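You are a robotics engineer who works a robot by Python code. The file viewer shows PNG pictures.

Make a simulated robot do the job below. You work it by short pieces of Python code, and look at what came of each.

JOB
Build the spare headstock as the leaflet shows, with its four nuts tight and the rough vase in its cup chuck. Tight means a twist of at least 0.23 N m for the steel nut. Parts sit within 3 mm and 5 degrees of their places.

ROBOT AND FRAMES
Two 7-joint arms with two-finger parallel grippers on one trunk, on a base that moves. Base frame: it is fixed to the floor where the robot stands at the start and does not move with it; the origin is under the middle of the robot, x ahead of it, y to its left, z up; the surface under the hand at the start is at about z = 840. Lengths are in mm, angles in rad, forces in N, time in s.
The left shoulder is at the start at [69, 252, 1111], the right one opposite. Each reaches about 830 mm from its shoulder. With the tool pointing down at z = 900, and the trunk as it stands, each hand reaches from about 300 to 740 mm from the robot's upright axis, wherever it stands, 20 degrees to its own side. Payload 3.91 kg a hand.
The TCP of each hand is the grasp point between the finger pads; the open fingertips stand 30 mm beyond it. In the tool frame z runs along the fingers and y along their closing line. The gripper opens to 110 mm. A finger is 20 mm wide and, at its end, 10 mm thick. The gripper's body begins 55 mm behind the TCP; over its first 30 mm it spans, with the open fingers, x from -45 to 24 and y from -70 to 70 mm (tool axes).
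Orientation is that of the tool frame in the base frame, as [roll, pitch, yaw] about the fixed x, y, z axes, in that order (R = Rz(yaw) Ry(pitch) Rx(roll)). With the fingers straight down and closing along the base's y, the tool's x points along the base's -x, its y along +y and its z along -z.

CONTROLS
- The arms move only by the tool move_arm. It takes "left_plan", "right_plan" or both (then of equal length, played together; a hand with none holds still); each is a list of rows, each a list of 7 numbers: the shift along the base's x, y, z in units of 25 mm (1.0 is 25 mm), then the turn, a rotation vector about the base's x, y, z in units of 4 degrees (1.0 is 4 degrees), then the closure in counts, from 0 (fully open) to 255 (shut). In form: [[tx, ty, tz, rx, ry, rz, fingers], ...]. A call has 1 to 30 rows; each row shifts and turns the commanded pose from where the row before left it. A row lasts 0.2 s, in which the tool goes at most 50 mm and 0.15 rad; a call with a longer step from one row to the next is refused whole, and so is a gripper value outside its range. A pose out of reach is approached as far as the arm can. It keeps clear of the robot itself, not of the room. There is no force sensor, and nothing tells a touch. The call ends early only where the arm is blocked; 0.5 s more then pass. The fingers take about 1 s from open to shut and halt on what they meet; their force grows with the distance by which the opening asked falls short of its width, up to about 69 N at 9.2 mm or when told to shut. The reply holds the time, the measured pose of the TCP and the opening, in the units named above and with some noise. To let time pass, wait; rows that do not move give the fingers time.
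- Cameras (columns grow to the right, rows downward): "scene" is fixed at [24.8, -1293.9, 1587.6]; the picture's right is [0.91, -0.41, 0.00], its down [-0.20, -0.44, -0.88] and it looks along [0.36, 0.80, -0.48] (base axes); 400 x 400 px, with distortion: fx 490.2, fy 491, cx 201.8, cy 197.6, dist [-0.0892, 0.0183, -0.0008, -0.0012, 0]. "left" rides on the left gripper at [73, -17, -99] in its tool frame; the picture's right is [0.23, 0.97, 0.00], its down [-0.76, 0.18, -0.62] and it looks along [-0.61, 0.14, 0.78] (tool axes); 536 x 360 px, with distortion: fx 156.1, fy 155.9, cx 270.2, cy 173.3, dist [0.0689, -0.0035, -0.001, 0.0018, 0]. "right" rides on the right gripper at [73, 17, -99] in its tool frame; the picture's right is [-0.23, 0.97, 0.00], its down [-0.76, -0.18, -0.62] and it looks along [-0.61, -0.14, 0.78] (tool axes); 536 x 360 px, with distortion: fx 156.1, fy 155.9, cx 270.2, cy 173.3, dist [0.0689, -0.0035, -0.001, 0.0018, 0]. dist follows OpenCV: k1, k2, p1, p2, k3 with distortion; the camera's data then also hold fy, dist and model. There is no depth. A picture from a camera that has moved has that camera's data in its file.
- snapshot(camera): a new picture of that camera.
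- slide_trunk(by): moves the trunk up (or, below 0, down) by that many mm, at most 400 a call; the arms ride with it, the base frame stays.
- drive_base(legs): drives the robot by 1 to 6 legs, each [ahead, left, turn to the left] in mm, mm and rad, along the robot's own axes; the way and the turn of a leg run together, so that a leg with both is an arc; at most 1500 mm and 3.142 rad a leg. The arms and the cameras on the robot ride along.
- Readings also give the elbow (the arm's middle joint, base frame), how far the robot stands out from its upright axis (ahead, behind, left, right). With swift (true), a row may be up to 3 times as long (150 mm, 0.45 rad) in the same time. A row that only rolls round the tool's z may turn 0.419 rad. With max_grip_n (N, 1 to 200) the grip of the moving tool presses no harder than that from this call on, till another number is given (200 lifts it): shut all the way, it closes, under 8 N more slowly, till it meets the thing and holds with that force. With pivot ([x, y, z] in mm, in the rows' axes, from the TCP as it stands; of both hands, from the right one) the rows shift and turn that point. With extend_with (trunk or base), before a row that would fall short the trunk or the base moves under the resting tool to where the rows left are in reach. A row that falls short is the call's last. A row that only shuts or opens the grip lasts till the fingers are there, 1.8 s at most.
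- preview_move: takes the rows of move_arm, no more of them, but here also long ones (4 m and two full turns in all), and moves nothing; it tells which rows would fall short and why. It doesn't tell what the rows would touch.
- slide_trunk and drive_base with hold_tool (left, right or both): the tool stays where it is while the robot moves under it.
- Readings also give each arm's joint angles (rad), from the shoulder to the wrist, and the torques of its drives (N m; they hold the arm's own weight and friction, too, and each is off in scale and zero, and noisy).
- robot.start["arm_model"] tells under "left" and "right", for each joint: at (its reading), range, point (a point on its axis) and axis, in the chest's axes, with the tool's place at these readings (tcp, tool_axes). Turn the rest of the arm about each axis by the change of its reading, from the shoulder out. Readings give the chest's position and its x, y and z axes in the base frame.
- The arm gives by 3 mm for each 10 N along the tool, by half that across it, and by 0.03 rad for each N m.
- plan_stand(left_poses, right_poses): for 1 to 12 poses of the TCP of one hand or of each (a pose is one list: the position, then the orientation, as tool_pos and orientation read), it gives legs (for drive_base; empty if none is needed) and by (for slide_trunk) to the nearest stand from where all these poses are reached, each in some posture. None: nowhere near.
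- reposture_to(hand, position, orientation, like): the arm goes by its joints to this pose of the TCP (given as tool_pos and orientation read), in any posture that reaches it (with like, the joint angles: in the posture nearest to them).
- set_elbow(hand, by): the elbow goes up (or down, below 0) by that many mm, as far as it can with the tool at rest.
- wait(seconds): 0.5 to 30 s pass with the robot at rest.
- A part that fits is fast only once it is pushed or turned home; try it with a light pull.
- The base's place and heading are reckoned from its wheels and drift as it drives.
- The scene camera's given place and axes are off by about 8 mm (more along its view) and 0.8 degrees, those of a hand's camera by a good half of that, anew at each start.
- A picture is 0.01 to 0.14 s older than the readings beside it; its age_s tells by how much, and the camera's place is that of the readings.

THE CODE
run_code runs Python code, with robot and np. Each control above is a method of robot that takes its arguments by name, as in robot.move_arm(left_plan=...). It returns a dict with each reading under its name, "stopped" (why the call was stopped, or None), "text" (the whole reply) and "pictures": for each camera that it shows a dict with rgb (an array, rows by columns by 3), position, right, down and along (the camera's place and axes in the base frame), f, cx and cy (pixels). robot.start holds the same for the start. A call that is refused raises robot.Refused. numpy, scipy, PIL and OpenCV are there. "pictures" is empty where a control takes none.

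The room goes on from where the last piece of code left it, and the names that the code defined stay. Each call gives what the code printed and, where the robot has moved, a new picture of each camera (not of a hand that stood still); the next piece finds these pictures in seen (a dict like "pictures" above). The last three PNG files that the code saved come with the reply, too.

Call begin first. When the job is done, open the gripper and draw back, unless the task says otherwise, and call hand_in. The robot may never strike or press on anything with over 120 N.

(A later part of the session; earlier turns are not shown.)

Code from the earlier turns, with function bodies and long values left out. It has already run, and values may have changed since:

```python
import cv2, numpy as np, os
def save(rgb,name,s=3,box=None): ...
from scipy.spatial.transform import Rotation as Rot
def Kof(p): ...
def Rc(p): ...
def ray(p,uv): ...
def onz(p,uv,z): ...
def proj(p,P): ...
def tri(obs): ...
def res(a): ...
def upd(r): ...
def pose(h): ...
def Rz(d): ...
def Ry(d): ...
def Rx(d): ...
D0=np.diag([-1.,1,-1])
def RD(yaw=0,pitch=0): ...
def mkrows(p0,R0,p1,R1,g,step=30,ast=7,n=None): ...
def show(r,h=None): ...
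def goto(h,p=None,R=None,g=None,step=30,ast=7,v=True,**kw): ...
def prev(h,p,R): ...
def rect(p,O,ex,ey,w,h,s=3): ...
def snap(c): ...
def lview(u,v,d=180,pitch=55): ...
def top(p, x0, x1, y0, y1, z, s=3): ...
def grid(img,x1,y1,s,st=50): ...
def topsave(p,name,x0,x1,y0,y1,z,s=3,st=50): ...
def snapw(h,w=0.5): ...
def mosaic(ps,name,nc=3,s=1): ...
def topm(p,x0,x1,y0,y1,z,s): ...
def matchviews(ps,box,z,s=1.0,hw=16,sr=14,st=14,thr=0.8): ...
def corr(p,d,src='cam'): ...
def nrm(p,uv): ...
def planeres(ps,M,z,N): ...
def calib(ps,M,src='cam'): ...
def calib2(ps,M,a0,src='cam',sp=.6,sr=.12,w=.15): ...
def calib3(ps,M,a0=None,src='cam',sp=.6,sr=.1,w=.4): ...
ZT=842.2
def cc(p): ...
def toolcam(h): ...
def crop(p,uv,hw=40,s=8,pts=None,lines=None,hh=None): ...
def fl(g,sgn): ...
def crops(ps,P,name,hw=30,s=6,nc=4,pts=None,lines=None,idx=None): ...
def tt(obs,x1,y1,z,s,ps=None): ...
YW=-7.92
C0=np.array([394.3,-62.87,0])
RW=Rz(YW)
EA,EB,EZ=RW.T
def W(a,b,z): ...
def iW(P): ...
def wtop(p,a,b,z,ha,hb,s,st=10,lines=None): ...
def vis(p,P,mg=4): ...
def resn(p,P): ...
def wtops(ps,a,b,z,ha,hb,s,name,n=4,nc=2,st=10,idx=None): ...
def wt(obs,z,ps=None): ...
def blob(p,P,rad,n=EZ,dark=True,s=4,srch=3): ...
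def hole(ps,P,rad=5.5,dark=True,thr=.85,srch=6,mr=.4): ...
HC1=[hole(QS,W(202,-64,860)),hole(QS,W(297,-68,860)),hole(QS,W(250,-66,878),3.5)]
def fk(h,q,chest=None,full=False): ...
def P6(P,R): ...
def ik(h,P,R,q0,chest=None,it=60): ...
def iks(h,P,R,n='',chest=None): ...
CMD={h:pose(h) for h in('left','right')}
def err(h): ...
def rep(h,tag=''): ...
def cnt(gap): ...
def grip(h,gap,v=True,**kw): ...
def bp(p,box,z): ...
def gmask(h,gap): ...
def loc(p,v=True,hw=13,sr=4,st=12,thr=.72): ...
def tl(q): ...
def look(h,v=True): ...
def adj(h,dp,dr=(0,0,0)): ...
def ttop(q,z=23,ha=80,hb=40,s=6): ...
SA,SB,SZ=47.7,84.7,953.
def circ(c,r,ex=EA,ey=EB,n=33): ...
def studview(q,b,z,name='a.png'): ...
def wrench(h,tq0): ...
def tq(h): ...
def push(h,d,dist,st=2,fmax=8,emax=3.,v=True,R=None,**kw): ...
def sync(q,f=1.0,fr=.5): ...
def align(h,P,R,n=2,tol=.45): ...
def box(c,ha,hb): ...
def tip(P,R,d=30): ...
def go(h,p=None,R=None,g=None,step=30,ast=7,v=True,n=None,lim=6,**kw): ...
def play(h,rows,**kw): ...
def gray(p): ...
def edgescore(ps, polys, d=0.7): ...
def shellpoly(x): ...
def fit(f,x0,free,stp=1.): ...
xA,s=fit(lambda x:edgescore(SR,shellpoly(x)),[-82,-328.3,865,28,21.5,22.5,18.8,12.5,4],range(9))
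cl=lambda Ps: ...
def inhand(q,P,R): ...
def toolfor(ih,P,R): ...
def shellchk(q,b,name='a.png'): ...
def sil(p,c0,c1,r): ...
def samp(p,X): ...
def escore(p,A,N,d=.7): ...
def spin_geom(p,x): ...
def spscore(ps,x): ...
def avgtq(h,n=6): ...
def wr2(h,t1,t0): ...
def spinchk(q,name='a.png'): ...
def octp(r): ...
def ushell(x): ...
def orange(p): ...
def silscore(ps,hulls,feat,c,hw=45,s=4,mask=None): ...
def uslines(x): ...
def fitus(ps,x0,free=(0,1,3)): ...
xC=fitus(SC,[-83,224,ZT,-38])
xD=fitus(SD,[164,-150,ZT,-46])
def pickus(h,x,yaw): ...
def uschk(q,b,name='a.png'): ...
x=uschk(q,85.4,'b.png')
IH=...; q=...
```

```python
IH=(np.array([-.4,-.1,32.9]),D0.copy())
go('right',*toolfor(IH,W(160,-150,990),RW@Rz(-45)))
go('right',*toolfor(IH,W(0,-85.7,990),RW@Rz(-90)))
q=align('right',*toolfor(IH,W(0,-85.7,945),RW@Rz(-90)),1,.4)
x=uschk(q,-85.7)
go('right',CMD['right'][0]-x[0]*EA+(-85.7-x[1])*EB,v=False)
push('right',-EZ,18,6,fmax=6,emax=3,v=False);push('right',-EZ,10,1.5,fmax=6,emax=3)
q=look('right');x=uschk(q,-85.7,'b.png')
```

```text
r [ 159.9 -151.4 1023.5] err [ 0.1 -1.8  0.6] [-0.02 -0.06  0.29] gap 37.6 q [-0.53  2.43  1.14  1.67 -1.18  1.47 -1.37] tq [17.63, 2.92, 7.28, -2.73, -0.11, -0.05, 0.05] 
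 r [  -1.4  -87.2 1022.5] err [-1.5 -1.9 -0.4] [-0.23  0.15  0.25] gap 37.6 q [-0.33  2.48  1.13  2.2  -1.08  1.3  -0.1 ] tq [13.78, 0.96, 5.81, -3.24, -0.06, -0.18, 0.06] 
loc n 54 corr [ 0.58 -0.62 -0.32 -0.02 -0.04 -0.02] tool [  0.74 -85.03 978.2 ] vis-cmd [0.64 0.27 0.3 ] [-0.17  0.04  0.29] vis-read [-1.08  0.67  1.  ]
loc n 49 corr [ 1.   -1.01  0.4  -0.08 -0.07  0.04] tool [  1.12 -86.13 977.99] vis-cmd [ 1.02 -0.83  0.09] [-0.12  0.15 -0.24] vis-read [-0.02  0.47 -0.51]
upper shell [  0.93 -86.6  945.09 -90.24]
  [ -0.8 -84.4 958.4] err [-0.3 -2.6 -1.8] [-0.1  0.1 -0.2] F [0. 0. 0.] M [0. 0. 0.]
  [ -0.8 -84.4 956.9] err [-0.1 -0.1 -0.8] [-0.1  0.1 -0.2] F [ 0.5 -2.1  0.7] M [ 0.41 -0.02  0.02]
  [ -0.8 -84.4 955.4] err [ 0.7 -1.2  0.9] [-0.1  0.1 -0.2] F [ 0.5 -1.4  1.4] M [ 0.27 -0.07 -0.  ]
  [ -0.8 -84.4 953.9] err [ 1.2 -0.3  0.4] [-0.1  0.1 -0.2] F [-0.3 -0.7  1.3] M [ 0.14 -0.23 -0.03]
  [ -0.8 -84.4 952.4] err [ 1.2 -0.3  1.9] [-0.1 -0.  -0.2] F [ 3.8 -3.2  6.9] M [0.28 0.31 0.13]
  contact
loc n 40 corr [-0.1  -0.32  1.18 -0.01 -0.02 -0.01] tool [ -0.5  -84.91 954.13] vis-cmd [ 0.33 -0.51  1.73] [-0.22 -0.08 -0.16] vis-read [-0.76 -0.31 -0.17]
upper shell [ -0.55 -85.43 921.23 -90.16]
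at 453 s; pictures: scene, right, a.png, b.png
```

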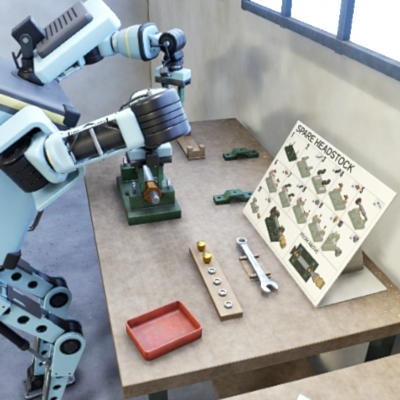

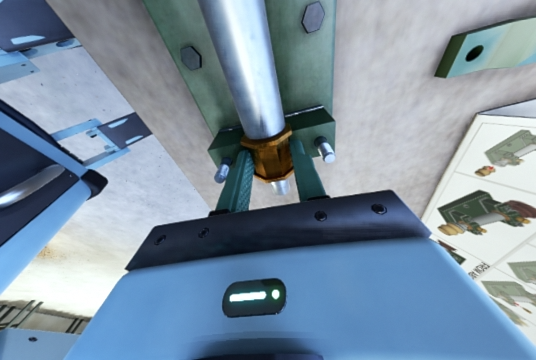

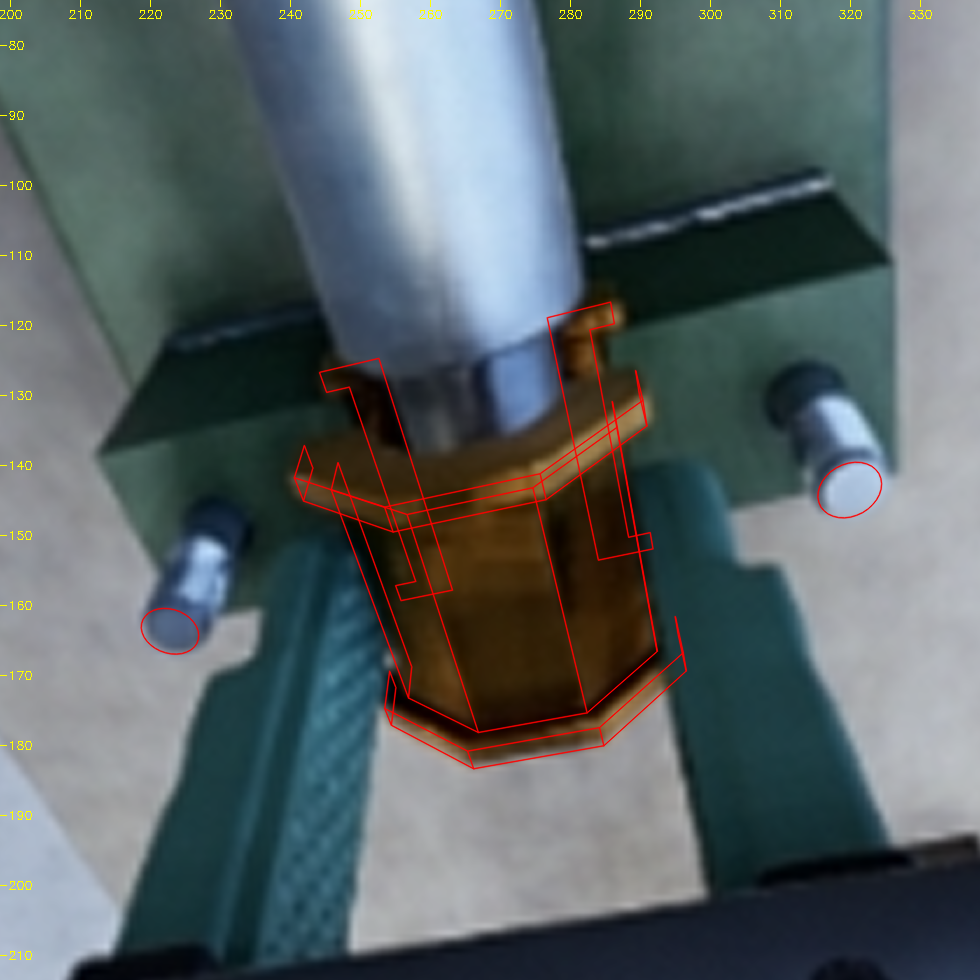

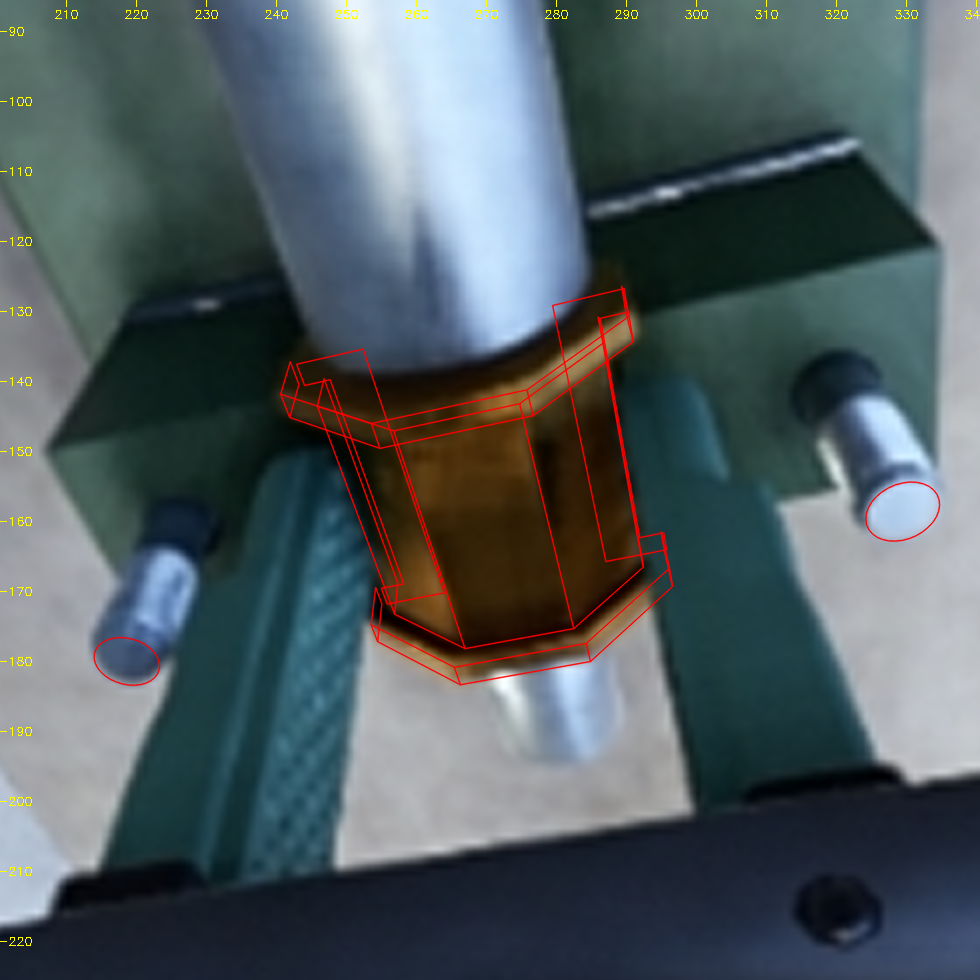

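```python
go('right',CMD['right'][0]+1.0*EZ,v=False);grip('right',46);go('right',CMD['right'][0]+70*EZ,step=12)
q=look('right');save(crop(q,proj(q,W(0,-85.4,930))[0],50,8,lines=uslines([0,-85.6,921.3,90])),'c.png',1)
def capfind(q,c,yaw,z0=ZT,srch=4):
    R=RW@Rz(yaw);out=[]
    for d,z,r in((-47.8,16.1,5.7),(47.8,16.1,5.7),(0,29,3.5)):
        P=W(c[0],c[1],z0+z)+R@[d,0,0];Q,mx=blob(q,P,r,srch=srch);out.append((iW(Q),mx));print('  ',iW(Q),'d',(Q-P)@RW,'%.2f'%mx)
    return out
yawC=np.degrees(np.arctan2(*(iW(HC1[1])-iW(HC1[0]))[1::-1]));cC=iW(HC1[0]+HC1[1]-C0)/2;print(yawC,cC)
Rg=RD(YW+yawC)
go('right',W(150,-100,1010),Rg,g=cnt(54))
q=align('right',W(cC[0],cC[1],930),Rg,1,.5);o=capfind(q,cC,yawC)
```

```text
r [ -1.3 -84.8 952.6] err [-0.5 -0.4 -0.8] [-0.11 -0.02 -0.2 ] gap 45.5 q [-0.52  2.49  1.1   2.25 -1.3   1.22  0.02] tq [14.25, 1.68, 5.94, -1.56, -0.06, -0.09, 0.08] 
 r [  -1.4  -85.7 1024. ] err [-0.6 -1.3  0.6] [-0.   -0.02 -0.2 ] gap 45.5 q [-0.41  2.46  1.2   2.2  -1.12  1.34 -0.06] tq [13.62, 2.2, 5.5, -2.85, -0.06, -0.06, 0.1] 
loc n 95 corr [ 0.49  0.24 -0.54  0.05 -0.01 -0.08] tool [  -0.3   -85.11 1023.33] vis-cmd [ 0.53 -0.71 -0.07] [-0.06  0.04 -0.18] vis-read [ 1.11  0.54 -0.47]
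-2.572645939986629 [251.38 -67.52 858.26]
 r [ 148.9 -101.5 1009.4] err [-1.1 -1.5 -0.6] [-0.2   0.07 -0.03] gap 53.5 q [-0.66  2.51  1.29  1.68 -1.26  1.51 -1.96] tq [18.49, 1.75, 6.65, -1.91, -0.18, -0.16, 0.15] 
 r [181.6 -91.3 984.8] err [-69.8 -23.8  54.8] [-0.21 -0.1  -0.26] gap 53.5 q [-0.92  2.56  1.56  1.53 -1.46  1.65 -2.  ] tq [21.86, 0.41, 7.48, -0.84, -0.05, -0.17, 0.16] 
Traceback (most recent call last):
  File "code65", line 12, in <module>
    q=align('right',W(cC[0],cC[1],930),Rg,1,.5);o=capfind(q,cC,yawC)
  File "code31", line 3, in align
    go(h,P,R,step=12,v=False)
    ~~^^^^^^^^^^^^^^^^^^^^^^^
  File "code44", line 12, in go
    CMD[h]=pose(h);raise RuntimeError(r['text'][:300])
                   ^^^^^^^^^^^^^^^^^^^^^^^^^^^^^^^^^^^
RuntimeError: time: 460.2
left_tool_pos: [581.0, 194.5, 1052.1]
left_orientation: [3.139, 0.0, -2.494]
left_finger_gap: 45.8
left_joint angles: [2.416, 0.546, -1.696, 1.379, -1.3, 1.677, -1.663]
left_joint torques: [20.3, -1.11, 7.75, -1.9, 0.06, -0.04, 0.09]
left_elbow: [355.9, 400.0, 1201.9]
right_tool_pos: [56
at 460 s; pictures: scene, right, c.png
```

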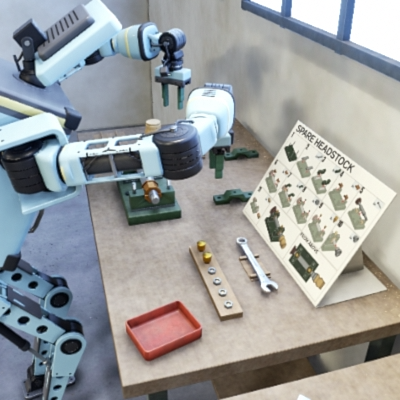

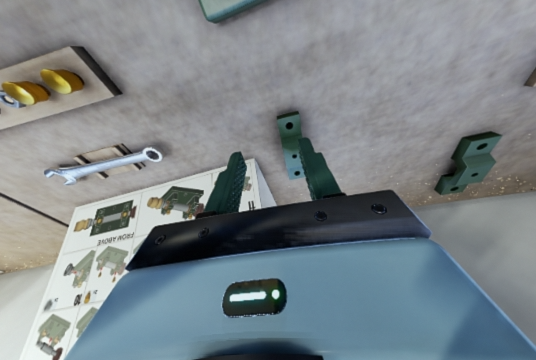

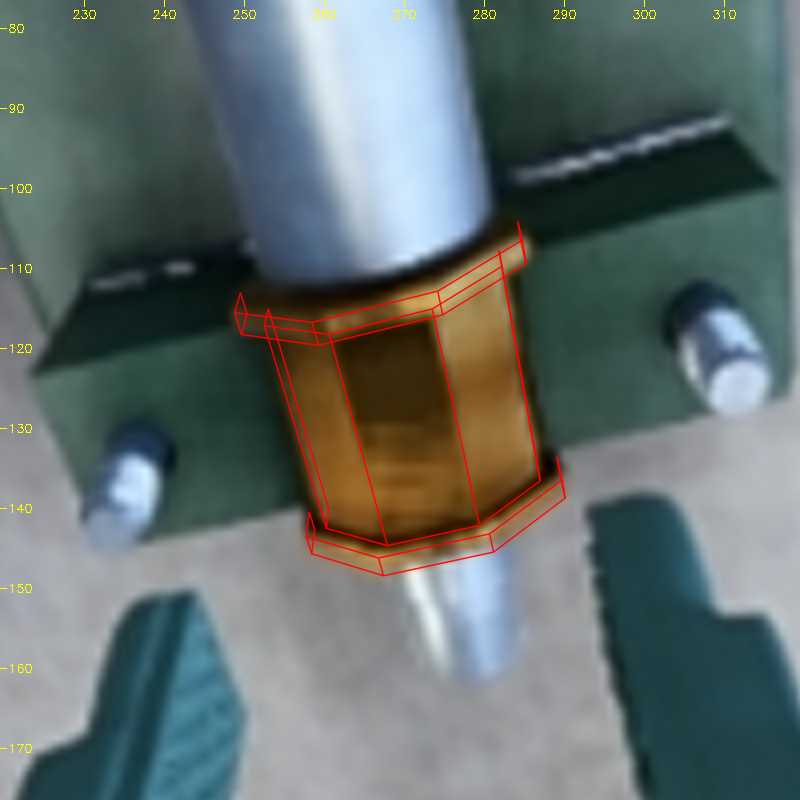

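```python
go('right',W(60,-250,1130),RD(YW-20))
P,R=W(50,-300,1130),RD(YW-20)
qq,e,m,el=ik('right',P,R,[2.2,1,-1.5,2,-1.4,1.6,-2]);print(qq,e,m,el)
def repost(h,P,R,like):
    r=upd(robot.reposture_to(hand=h,position=[float(v) for v in P],orientation=[float(v) for v in Rot.from_matrix(R).as_euler('xyz')],like=[float(v) for v in like]))
    CMD[h]=(np.array(P),R);rep(h);print(r['text'][:200]);return r
repost('right',P,R,qq)
prev('right',W(cC[0],cC[1],895),Rg)
```

```text
r [  61.9 -249.5 1127.3] err [ 1.9  0.5 -2.7] [ 0.27 -0.04  0.38] gap 53.5 q [-0.36  2.08  1.37  1.92 -1.11  1.84 -1.77] tq [12.42, 6.27, 6.48, -2.73, 0.03, -0.02, 0.09] 
[ 2.64  1.2  -1.55  1.94 -1.17  1.99 -1.83] 4.520335631997448e-13 0.01874084188007341 [ 195.22 -551.26 1184.64]
 r [  49.  -299.5 1129.7] err [-1.   0.5 -0.3] [ 0.07 -0.08  0.15] gap 53.5 q [ 2.56  1.2  -1.47  1.94 -1.18  2.   -1.82] tq [11.59, -4.75, 6.25, -1.75, 0.03, 0.06, 0.09] 
time: 469.3
left_tool_pos: [580.6, 195.7, 1050.0]
left_orientation: [3.139, 0.0, -2.494]
left_finger_gap: 45.8
left_joint angles: [2.412, 0.548, -1.703, 1.386, -1.3, 1.669, -1.662]
left_joint torques:
every row is in reach
at 469 s; pictures: scene, right, left
```

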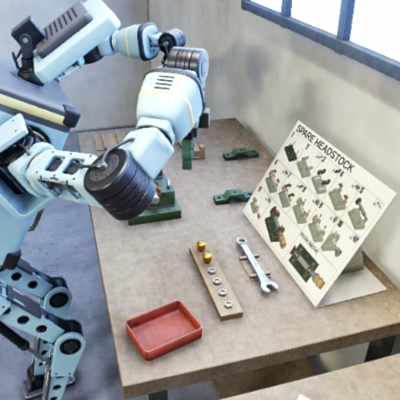

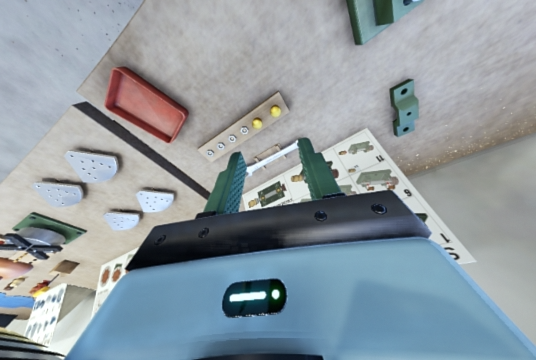

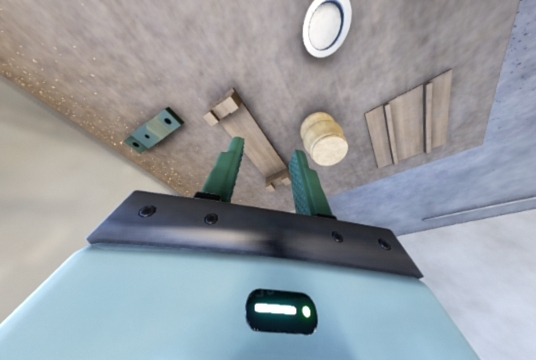

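```python
go('right',W(150,-80,1020),Rg)
q=align('right',W(cC[0],cC[1],935),Rg,1,.5);o=capfind(q,cC,yawC)
def capwire(c,R):
    pr=np.array([[-61.7,0],[-61.7,16.1],[-31,16.1],[-20,29],[20,29],[31,16.1],[61.7,16.1],[61.7,0]])
    L=[c+np.c_[pr[:,0],np.full(8,s*16.85),pr[:,1]]@R.T for s in(1,-1)]
    L+=[np.array([L[0][i],L[1][i]]) for i in range(8)]
    return L+[circ(c+R@[d,0,z],r,R[:,0],R[:,1]) for d,z,r in((-47.8,16.1,5.7),(47.8,16.1,5.7),(0,29,3.5))]
save(crop(q,(270,135),70,7,lines=capwire(W(cC[0],cC[1],ZT),RW@Rz(yawC)),hh=75),'a.png',1)
```

```text
r [ 149.9  -80.1 1019.6] err [-0.1 -0.1 -0.4] [-0.14  0.29  0.15] gap 53.5 q [ 2.33  0.59 -1.59  1.63 -1.36  1.68 -1.91] tq [18.81, -0.39, 7.55, -0.95, -0.08, -0.16, 0.13] 
loc n 110 corr [ 0.41 -0.46  0.71 -0.06  0.01  0.01] tool [250.42 -66.43 935.71] vis-cmd [-0.96  1.1   0.71] [ 0.01 -0.24 -0.04] vis-read [-1.19  1.18  1.11]
loc n 101 corr [ 0.81  0.7   0.03  0.04 -0.04 -0.1 ] tool [252.06 -67.06 934.88] vis-cmd [ 0.68  0.46 -0.12] [ 0.01 -0.2  -0.06] vis-read [-0.38  0.63  1.08]
   [203.61 -65.26 858.3 ] d [-0.01  0.12  0.  ] 0.99
   [299.14 -69.77 858.3 ] d [ 0.01 -0.1   0.  ] 0.95
   [251.13 -67.48 871.2 ] d [-0.25  0.04  0.  ] 0.97
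at 476 s; pictures: scene, right, a.png
```

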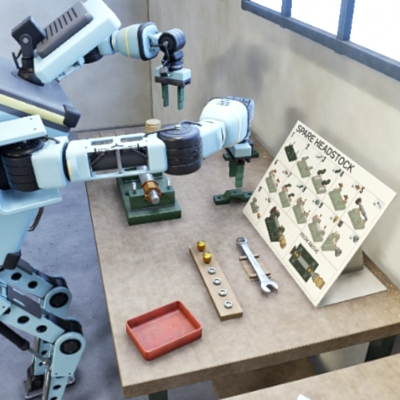

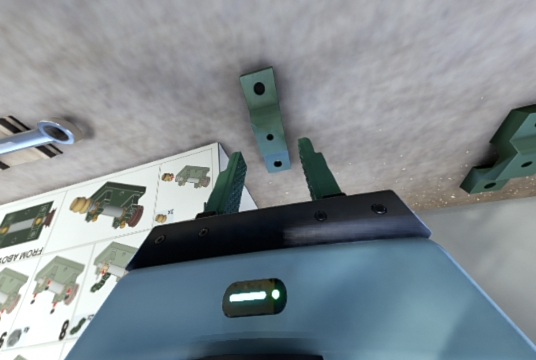

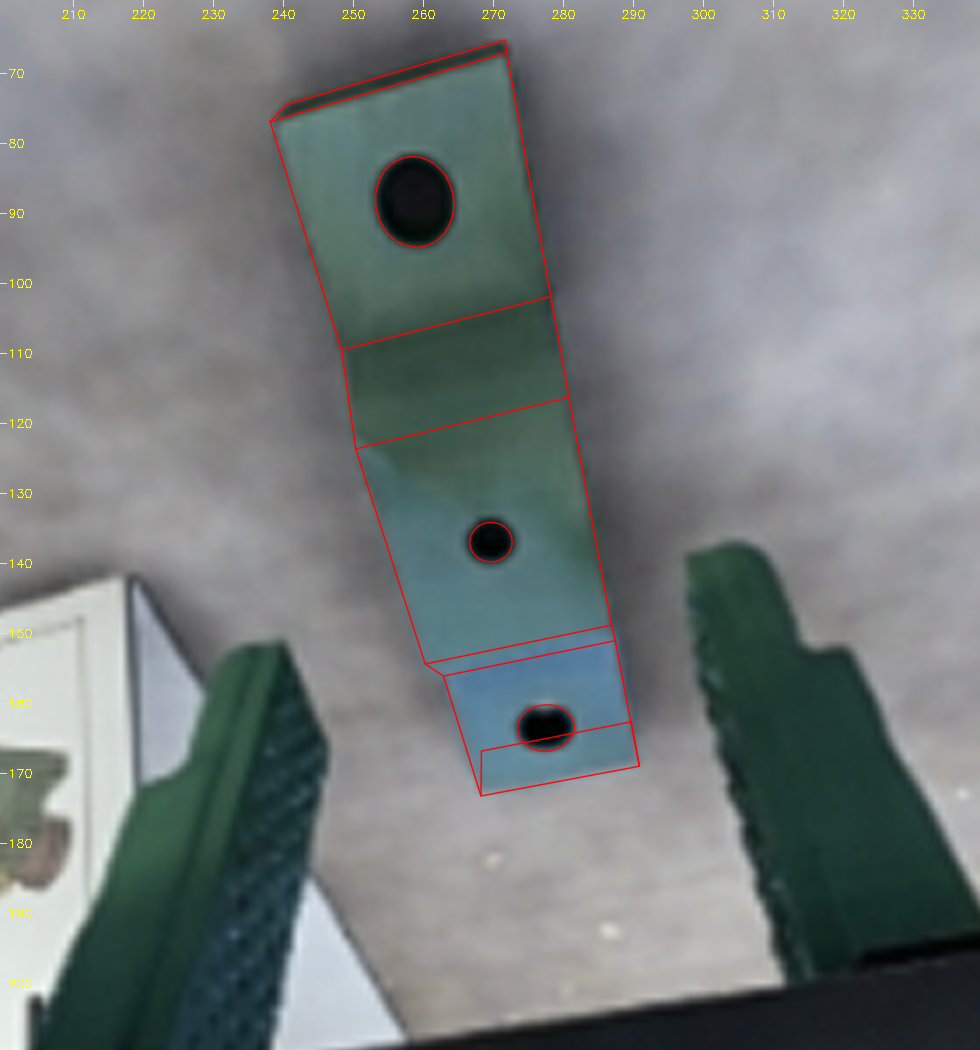

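```python
def pickcap(h,c,yaw):
    go(h,W(c[0]-.3,c[1]-.2,893.7),step=8);qa=look(h)
    go(h,g=255,max_grip_n=200);go(h,W(c[0],c[1],910),step=5,v=False);go(h,W(c[0],c[1],940),step=15);qb=look(h)
    z0=ZT+qb['vp'][2]-qa['vp'][2]
    o=capfind(qb,c,yaw,z0)
    save(crop(qb,(270,135),70,7,lines=capwire(W(c[0],c[1],z0),RW@Rz(yaw)),hh=75),'a.png',1)
    R=RW@Rz(yaw);P=(W(*o[0][0])-R@[-47.8,0,16.1]+W(*o[2][0])-R@[0,0,29])/2
    ih=inhand(qb,P,R);print(ih[0],inhand(qa,W(c[0],c[1],ZT),R)[0],Rot.from_matrix(D0@ih[1]).as_rotvec()*57.3)
    return ih
IH=pickcap('right',cC,yawC)
go('right',*toolfor(IH,W(200,-67,975),RW@Rz(yawC)),step=20)
go('right',*toolfor(IH,W(0,-85.2,975),RW),step=20)
q=align('right',*toolfor(IH,W(0,-85.2,957),RW),1,.4)
def capchk(q,b,name='b.png'):
    P=q['vp']+q['vR']@IH[0];R=q['vR']@IH[1];print('cap',iW(P),Rot.from_matrix(RW.T@R).as_rotvec()*57.3)
    o=capfind(q,[0,b],0,P[2])
    save(crop(q,(270,135),70,7,lines=capwire(W(0,b,P[2]),RW)+[circ(W(a,np.sign(b)*SB,SZ),4) for a in(SA,-SA)],hh=75),name,1);return iW(P),o
P,o=capchk(q,-85.2)
```

```text
r [250.6 -68.6 893.8] err [-0.4 -0.9  0.1] [-0.04 -0.06  0.03] gap 53.5 q [ 2.09  0.39 -1.67  1.14 -1.52  1.48 -2.21] tq [21.94, 0.49, 6.37, 0.22, -0.08, -0.13, 0.08] 
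loc n 57 corr [-1.03 -0.77  1.03 -0.02  0.01 -0.05] tool [250.67 -67.24 893.82] vis-cmd [-0.41  0.48  0.12] [ 0.04 -0.16 -0.04] vis-read [-0.13  1.79 -0.18]
 r [250.8 -69.1 894.1] err [-0.3 -1.4  0.4] [-0.04 -0.06  0.03] gap 33.8 q [ 2.09  0.39 -1.67  1.14 -1.52  1.48 -2.21] tq [21.77, -0.07, 6.53, -0.2, 0.02, -0.1, 0.12] 
 r [252.3 -68.6 940.1] err [ 0.9 -1.1  0.1] [-0.04 -0.06  0.03] gap 33.8 q [ 2.14  0.39 -1.65  1.13 -1.49  1.55 -2.22] tq [24.66, 0.1, 7.99, -0.65, -0.04, -0.02, 0.1] 
loc n 108 corr [ 0.16  0.01  1.04 -0.07 -0.   -0.02] tool [251.57 -67.66 939.96] vis-cmd [ 0.18 -0.14 -0.04] [ 0.04 -0.18 -0.05] vis-read [-0.6   0.98 -0.54]
   [206.7  -66.92 904.45] d [ 3.07 -1.54  0.  ] 0.50
   [299.84 -69.87 904.45] d [ 0.7 -0.2  0. ] 0.98
   [252.72 -67.93 917.35] d [ 1.34 -0.41  0.  ] 0.88
[-1.89 -0.78 51.62] [-0.57 -0.29 51.62] [-0.04  0.18  0.05]
 r [ 199.2  -65.1 1025.4] err [ 1.2  1.1 -1.2] [-0.07  0.13  0.08] gap 33.8 q [ 2.28  0.48 -1.58  1.38 -1.41  1.69 -2.05] tq [21.92, -0.3, 8.22, -1.42, -0.01, -0.09, 0.09] 
 r [  -1.6  -84.7 1025.9] err [ 0.4 -0.2 -0.7] [ 0.16  0.24 -0.09] gap 33.8 q [ 2.38  0.72 -1.53  2.19 -1.25  1.63 -1.51] tq [15.51, -1.16, 7.56, -2.71, 0.02, 0.0, 0.07] 
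loc n 145 corr [ 1.37 -0.27  0.22 -0.03 -0.03  0.03] tool [  -1.12  -82.84 1007.92] vis-cmd [ 0.93  1.61 -0.7 ] [ 0.14  0.14 -0.13] vis-read [0.53 0.41 0.12]
loc n 140 corr [ 2.15 -0.06 -0.04 -0.03 -0.08  0.09] tool [  -1.76  -84.   1009.04] vis-cmd [0.3  0.45 0.43] [ 0.16  0.23 -0.15] vis-read [-0.6   1.3  -0.56]
cap [  0.09 -84.61 957.41] [ 0.16  0.23 -0.15]
   [-46.91 -85.09 973.51] d [0.89 0.11 0.  ] 0.45
   [ 46.28 -84.1  973.51] d [-1.52  1.1   0.  ] 0.97
   [ -1.2  -84.04 986.41] d [-1.2   1.16  0.  ] 0.93
at 488 s; pictures: scene, right, a.png, b.png
```

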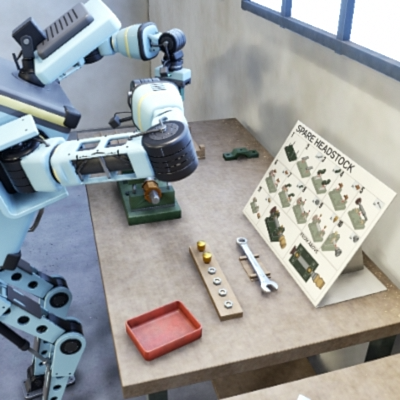

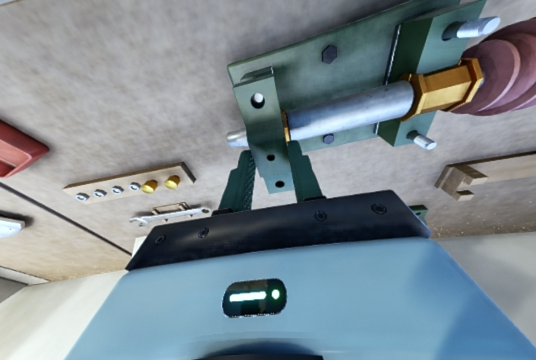

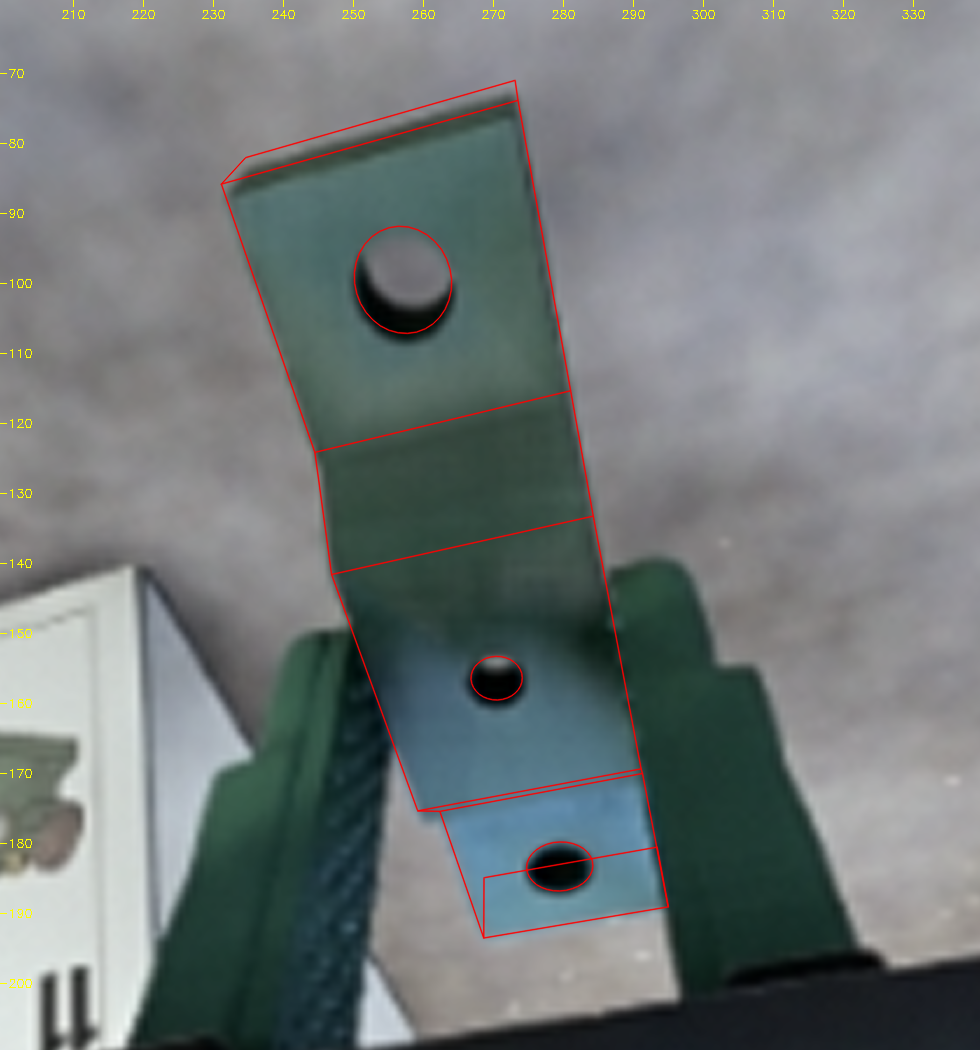

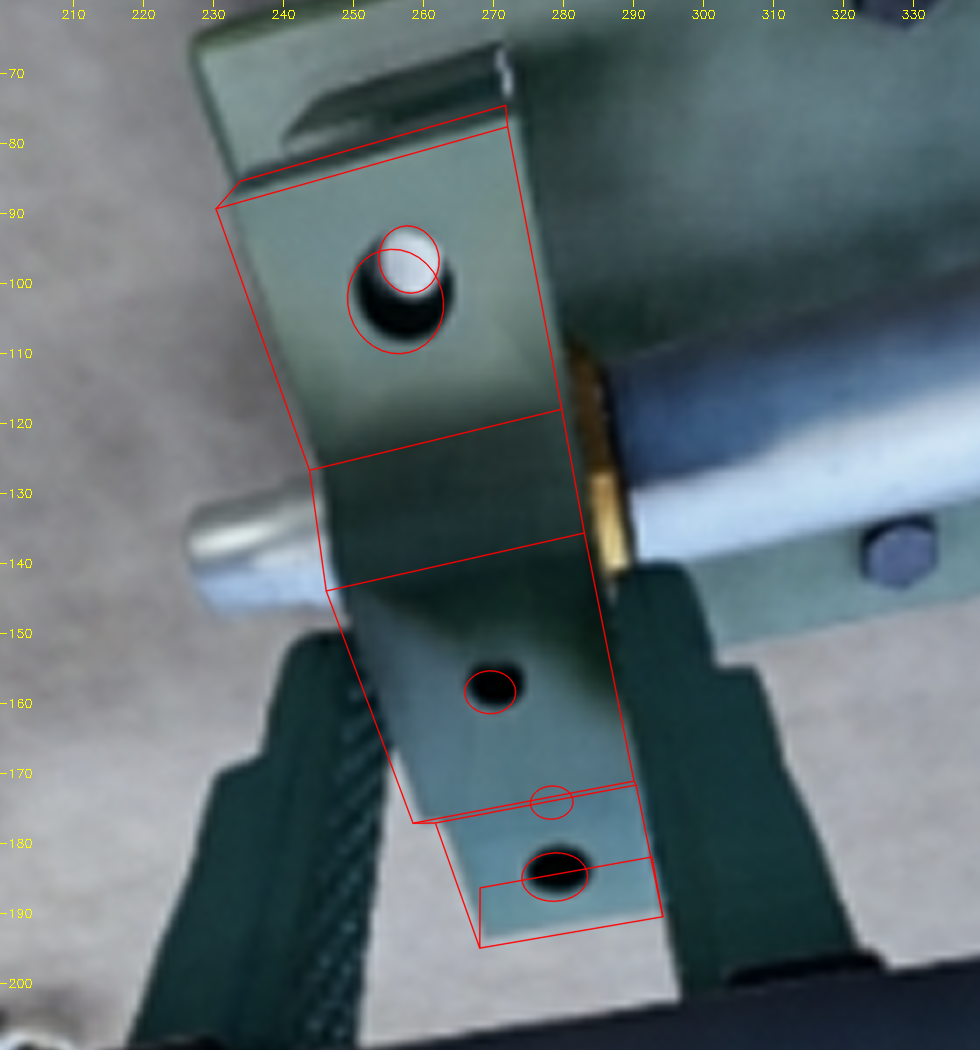

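```python
IH=(np.array([-.57,-.2,51.6]),D0.copy())
go('right',CMD['right'][0]+1.4*EA-1.2*EB,v=False)
q=look('right');P,o=capchk(q,-85.2)
push('right',-EZ,38,2,fmax=7,emax=3)
q=look('right');P,o=capchk(q,-85.2)
```

```text
loc n 146 corr [ 1.52  0.16 -1.22  0.05 -0.03  0.04] tool [  -0.14  -85.02 1009.03] vis-cmd [0.51 0.63 0.41] [ 0.15  0.17 -0.17] vis-read [0.45 2.93 0.73]
cap [  0.44 -85.05 957.43] [ 0.2  -0.01 -0.22]
   [-45.65 -85.65 973.53] d [ 2.15 -0.45  0.  ] 0.61
   [ 47.96 -85.14 973.53] d [0.16 0.06 0.  ] 0.98
   [  0.42 -85.06 986.43] d [0.42 0.14 0.  ] 0.93
  [  -0.7  -85.7 1006.6] err [ 0.6 -0.9  0.2] [ 0.2  0.3 -0.1] F [0. 0. 0.] M [0. 0. 0.]
  [  -0.7  -85.7 1004.6] err [ 1.3 -0.5 -0.2] [ 0.2  0.3 -0.1] F [0.5 1.2 1.7] M [-0.21  0.09  0.02]
  [  -0.7  -85.7 1002.6] err [ 0.5 -0.8 -0.8] [ 0.2  0.3 -0.1] F [-0.1  0.7  0.4] M [-0.12 -0.03  0.05]
  [  -0.7  -85.7 1000.6] err [ 0.1 -1.8  0.1] [ 0.2  0.2 -0.1] F [-0.4 -0.3 -0.2] M [ 0.1  -0.13 -0.04]
  [ -0.7 -85.7 998.6] err [-0.3 -1.2 -0.3] [ 0.2  0.2 -0.1] F [ 0.6 -2.   0.1] M [ 0.45 -0.01  0.04]
  [ -0.7 -85.7 996.6] err [ 0.3 -0.9 -0.4] [ 0.2  0.2 -0.1] F [-0.7  0.5  1.4] M [-0.06 -0.09 -0.05]
  [ -0.7 -85.7 994.6] err [ 0.7 -1.5 -0.5] [ 0.2  0.3 -0.1] F [1.2 0.9 0.5] M [-0.15  0.22  0.02]
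  [ -0.7 -85.7 992.6] err [ 0.8 -1.2 -1.3] [ 0.2  0.3 -0.1] F [0.5 0.7 0.4] M [-0.09  0.05  0.03]
  [ -0.7 -85.7 990.6] err [-0.1 -1.6  0.8] [ 0.2  0.3 -0.1] F [-0.6  0.3  0.3] M [ 0.05 -0.14 -0.02]
  [ -0.7 -85.7 988.6] err [ 0.2 -0.7  0.7] [ 0.2  0.2 -0.1] F [0.4 1.  1. ] M [-0.17  0.08 -0.03]
  [ -0.7 -85.7 986.6] err [ 0.2 -0.2 -1.1] [ 0.2  0.2 -0.1] F [-0.9  1.1  0.3] M [-0.09 -0.27 -0.02]
  [ -0.7 -85.7 984.6] err [-0.6 -1.4  1. ] [ 0.   0.3 -0.1] F [ 1.7 -0.7  2.9] M [0.18 0.41 0.09]
  [ -0.7 -85.7 982.6] err [-0.7 -1.4  3. ] [ 0.   0.3 -0.1] F [ 0.2 -1.1  7.5] M [0.29 0.16 0.01]
  contact
loc n 151 corr [ 0.88 -0.76 -0.87  0.06 -0.01 -0.01] tool [ -0.13 -85.23 985.82] vis-cmd [0.53 0.43 3.2 ] [-0.02  0.19 -0.17] vis-read [1.21 1.72 0.22]
cap [  0.44 -85.4  934.22] [ 0.03  0.   -0.22]
   [-52.75 -89.67 950.32] d [-4.95 -4.47  0.  ] 0.00
   [ 42.31 -85.76 950.32] d [-5.49 -0.56  0.  ] 0.00
   [  0.25 -85.29 963.22] d [ 0.25 -0.09  0.  ] 0.94
at 497 s; pictures: scene, right, b.png
```

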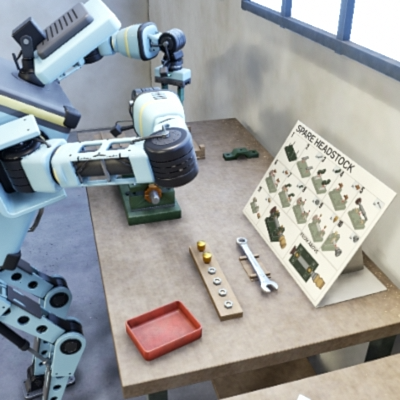

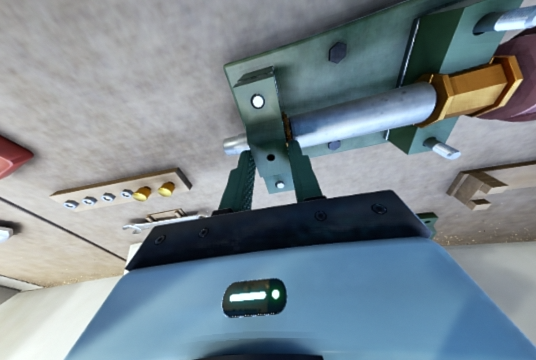

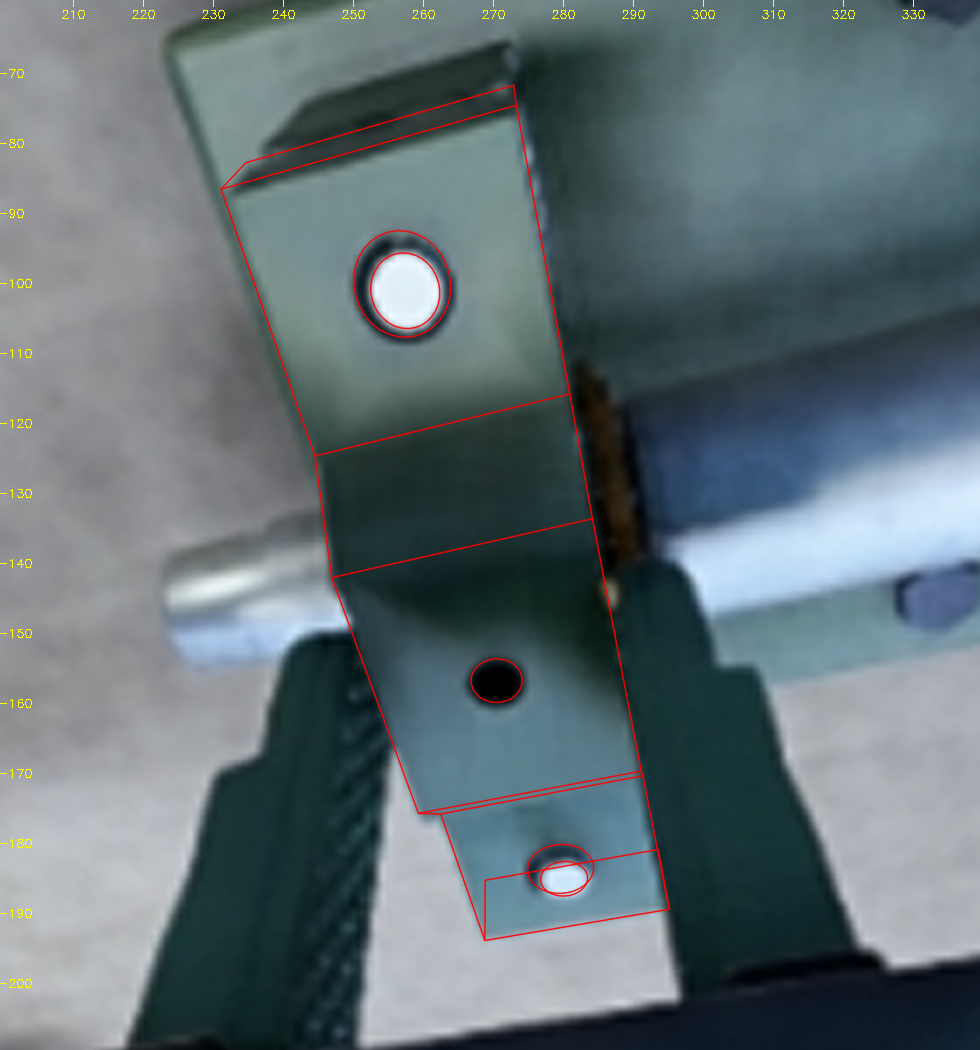

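```python
P0=CMD['right'][0].copy();P0[2]=988
for db in(.7,1.4,-.7,-1.4):
    go('right',np.r_[CMD['right'][0][:2],989.5],v=False);go('right',P0+db*EB+1.5*EZ,v=False);print('db',db)
    ok=push('right',-EZ,8,2,fmax=6.5,emax=2.6)
    if ok:break
q=look('right');P,o=capchk(q,-85.2)
```

```text
db 0.7
  [ -0.7 -85.  987.5] err [ 0.7 -1.4  0. ] [ 0.1  0.1 -0.1] F [0. 0. 0.] M [0. 0. 0.]
  [ -0.7 -85.  985.5] err [-0.4 -0.  -0.1] [ 0.1  0.1 -0.1] F [-0.2 -0.1 -0.2] M [ 0.04 -0.06 -0.07]
  [ -0.7 -85.  983.5] err [-0.5 -2.  -0.1] [ 0.1  0.1 -0.1] F [ 1.1  0.9 -0.1] M [-0.11  0.19 -0.04]
  [ -0.7 -85.  981.5] err [ 0.6 -2.3  0.2] [ 0.1  0.2 -0.1] F [ 0.6 -0.7 -0.3] M [ 0.21  0.13 -0.  ]
loc n 144 corr [ 1.87  0.33  0.04  0.01 -0.02 -0.02] tool [  0.25 -85.43 981.78] vis-cmd [ 0.9  -0.47  0.28] [ 0.11  0.19 -0.13] vis-read [ 0.32  1.85 -0.02]
cap [  0.81 -85.49 930.18] [ 0.15  0.01 -0.18]
   [-51.97 -78.63 946.28] d [-4.17  6.57  0.  ] 0.00
   [ 42.49 -84.77 946.28] d [-5.31  0.43  0.  ] 0.00
   [  0.61 -85.47 959.18] d [ 0.61 -0.27  0.  ] 0.94
at 501 s; pictures: scene, right, b.png
```

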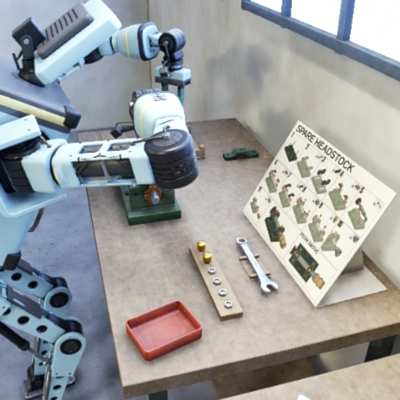

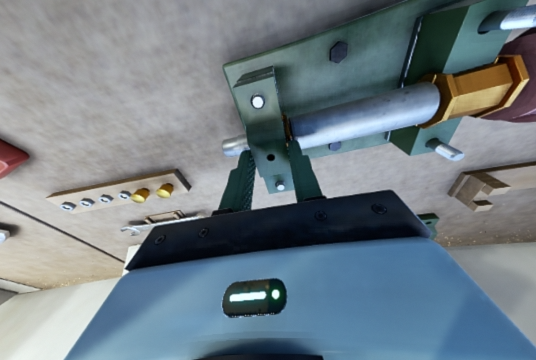

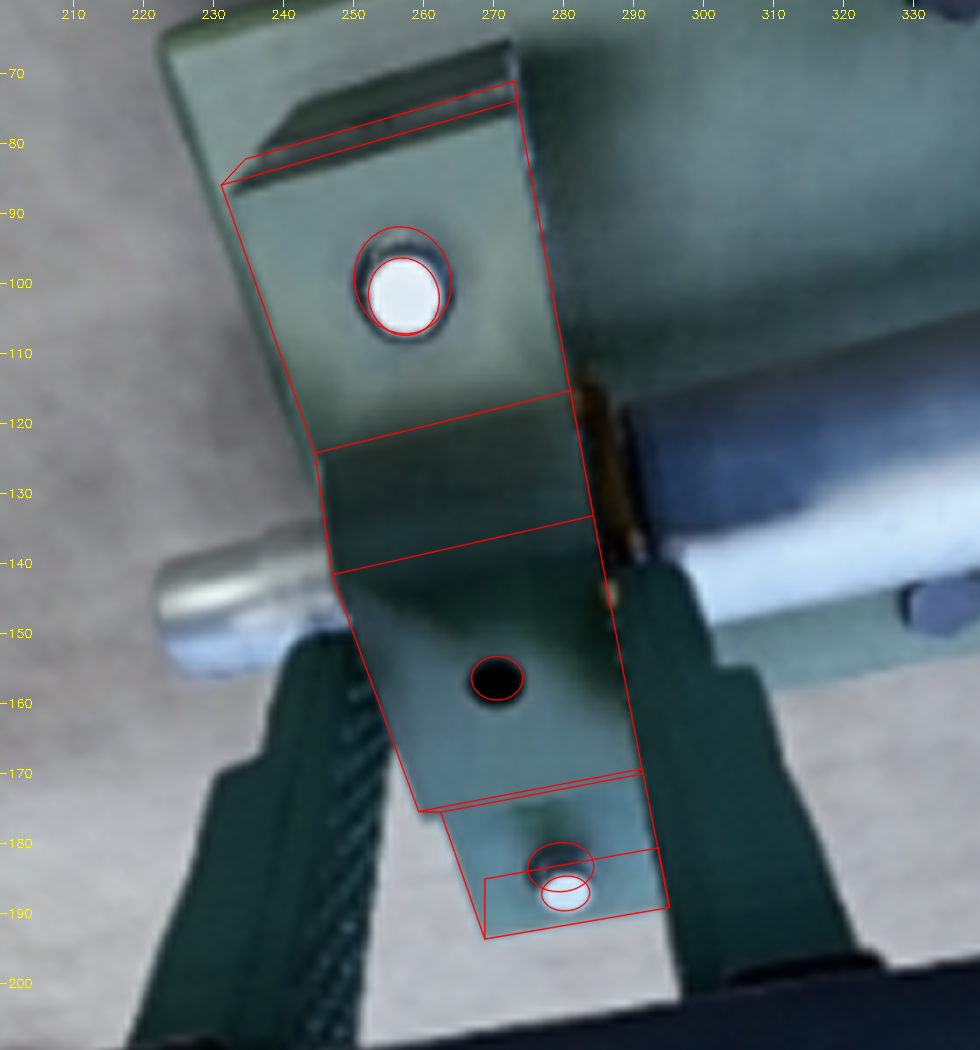

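```python
go('right',CMD['right'][0]-.5*EA,v=False)
push('right',-EZ,12,1.5,fmax=6,emax=2.6)
q=look('right');P,o=capchk(q,-85.2)
if P[2]<924.5:
    go('right',CMD['right'][0]+2*EZ,v=False);grip('right',54);go('right',CMD['right'][0]+50*EZ,step=12)
    qa=look('right');go('right',W(30,-140,1010),RD(YW-60));qb=look('right')
    hole([qa,qb],W(0,-85.3,950.3),3.5,srch=3)
    mosaic([crop(p,proj(p,W(0,-85,935))[0],65,6,lines=capwire(W(0,-85.3,921.3),RW)) for p in(qa,qb)],'a.png',2)
```

```text
[ -1.2 -85.  980. ] err [ 0.4 -1.6 -2.5] [-0.1  0.1 -0.1] F [0. 0. 0.] M [0. 0. 0.]
  [ -1.2 -85.  978.5] err [ 0.1 -0.1 -0.9] [-0.1  0.  -0.1] F [-0.8  1.9 -2.1] M [-0.39 -0.08 -0.09]
  [ -1.2 -85.  977. ] err [ 1.  -0.7 -1.2] [-0.1  0.  -0.1] F [ 1.3  1.9 -0.7] M [-0.52  0.36 -0.05]
  [ -1.2 -85.  975.5] err [ 0.5 -1.2 -0.7] [-0.1  0.  -0.1] F [ 1.4  2.4 -0.6] M [-0.61  0.36 -0.03]
  [ -1.2 -85.  974. ] err [-0.3 -0.4 -0.3] [-0.1  0.  -0.1] F [0.4 1.7 0.8] M [-0.49  0.23 -0.01]
  [ -1.2 -85.  972.5] err [-0.4 -0.4  1.2] [-0.   0.  -0.1] F [-0.6  1.   3.6] M [-0.42  0.04 -0.07]
  [ -1.2 -85.  971. ] err [-0.4 -0.5  2.7] [-0.   0.  -0.1] F [0.6 1.  8.5] M [-0.46  0.26 -0.07]
  contact
loc n 149 corr [ 0.13  0.1   0.94 -0.08 -0.   -0.01] tool [ -0.44 -84.6  974.48] vis-cmd [0.71 0.36 3.48] [-0.06  0.   -0.12] vis-read [1.09 0.86 0.78]
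cap [  0.28 -84.82 922.88] [-0.02 -0.18 -0.17]
   [-50.28 -79.43 938.98] d [-2.48  5.77  0.  ] 0.44
   [ 45.66 -85.04 938.98] d [-2.14  0.16  0.  ] 0.66
   [ -0.01 -84.67 951.88] d [-0.01  0.53  0.  ] 0.94
 r [ -1.1 -85.5 972.3] err [ 0.  -0.5 -0.7] [-0.01  0.12 -0.14] gap 53.6 q [ 2.31  0.73 -1.6   2.24 -1.37  1.56 -1.49] tq [14.91, -1.13, 6.42, -1.27, 0.0, -0.04, 0.13] 
 r [  -1.6  -86.3 1022.2] err [-0.5 -1.3 -0.8] [-0.01  0.01 -0.14] gap 53.6 q [ 2.38  0.73 -1.53  2.2  -1.26  1.63 -1.52] tq [14.62, -1.7, 6.52, -1.76, 0.05, 0.02, 0.13] 
loc n 151 corr [ 1.6   0.18 -0.62 -0.    0.03  0.08] tool [  -1.23  -84.81 1023.54] vis-cmd [-0.08  0.15  0.54] [ 0.04 -0.04 -0.1 ] vis-read [0.4  1.47 1.44]
 r [  30.4 -141.1 1010.6] err [ 0.4 -1.1  0.6] [ 0.18  0.14 -0.07] gap 53.6 q [ 2.4   0.89 -1.64  2.18 -1.3   1.6  -0.67] tq [14.52, -1.41, 6.91, -1.16, 0.03, 0.01, 0.12] 
loc n 171 corr [ 1.33  0.36 -0.01 -0.04  0.02 -0.07] tool [  30.21 -139.24 1010.56] vis-cmd [0.21 0.76 0.56] [ 0.02  0.05 -0.  ] vis-read [ 0.07  1.89 -0.44]
few 1
at 511 s; pictures: scene, right, b.png, a.png
```

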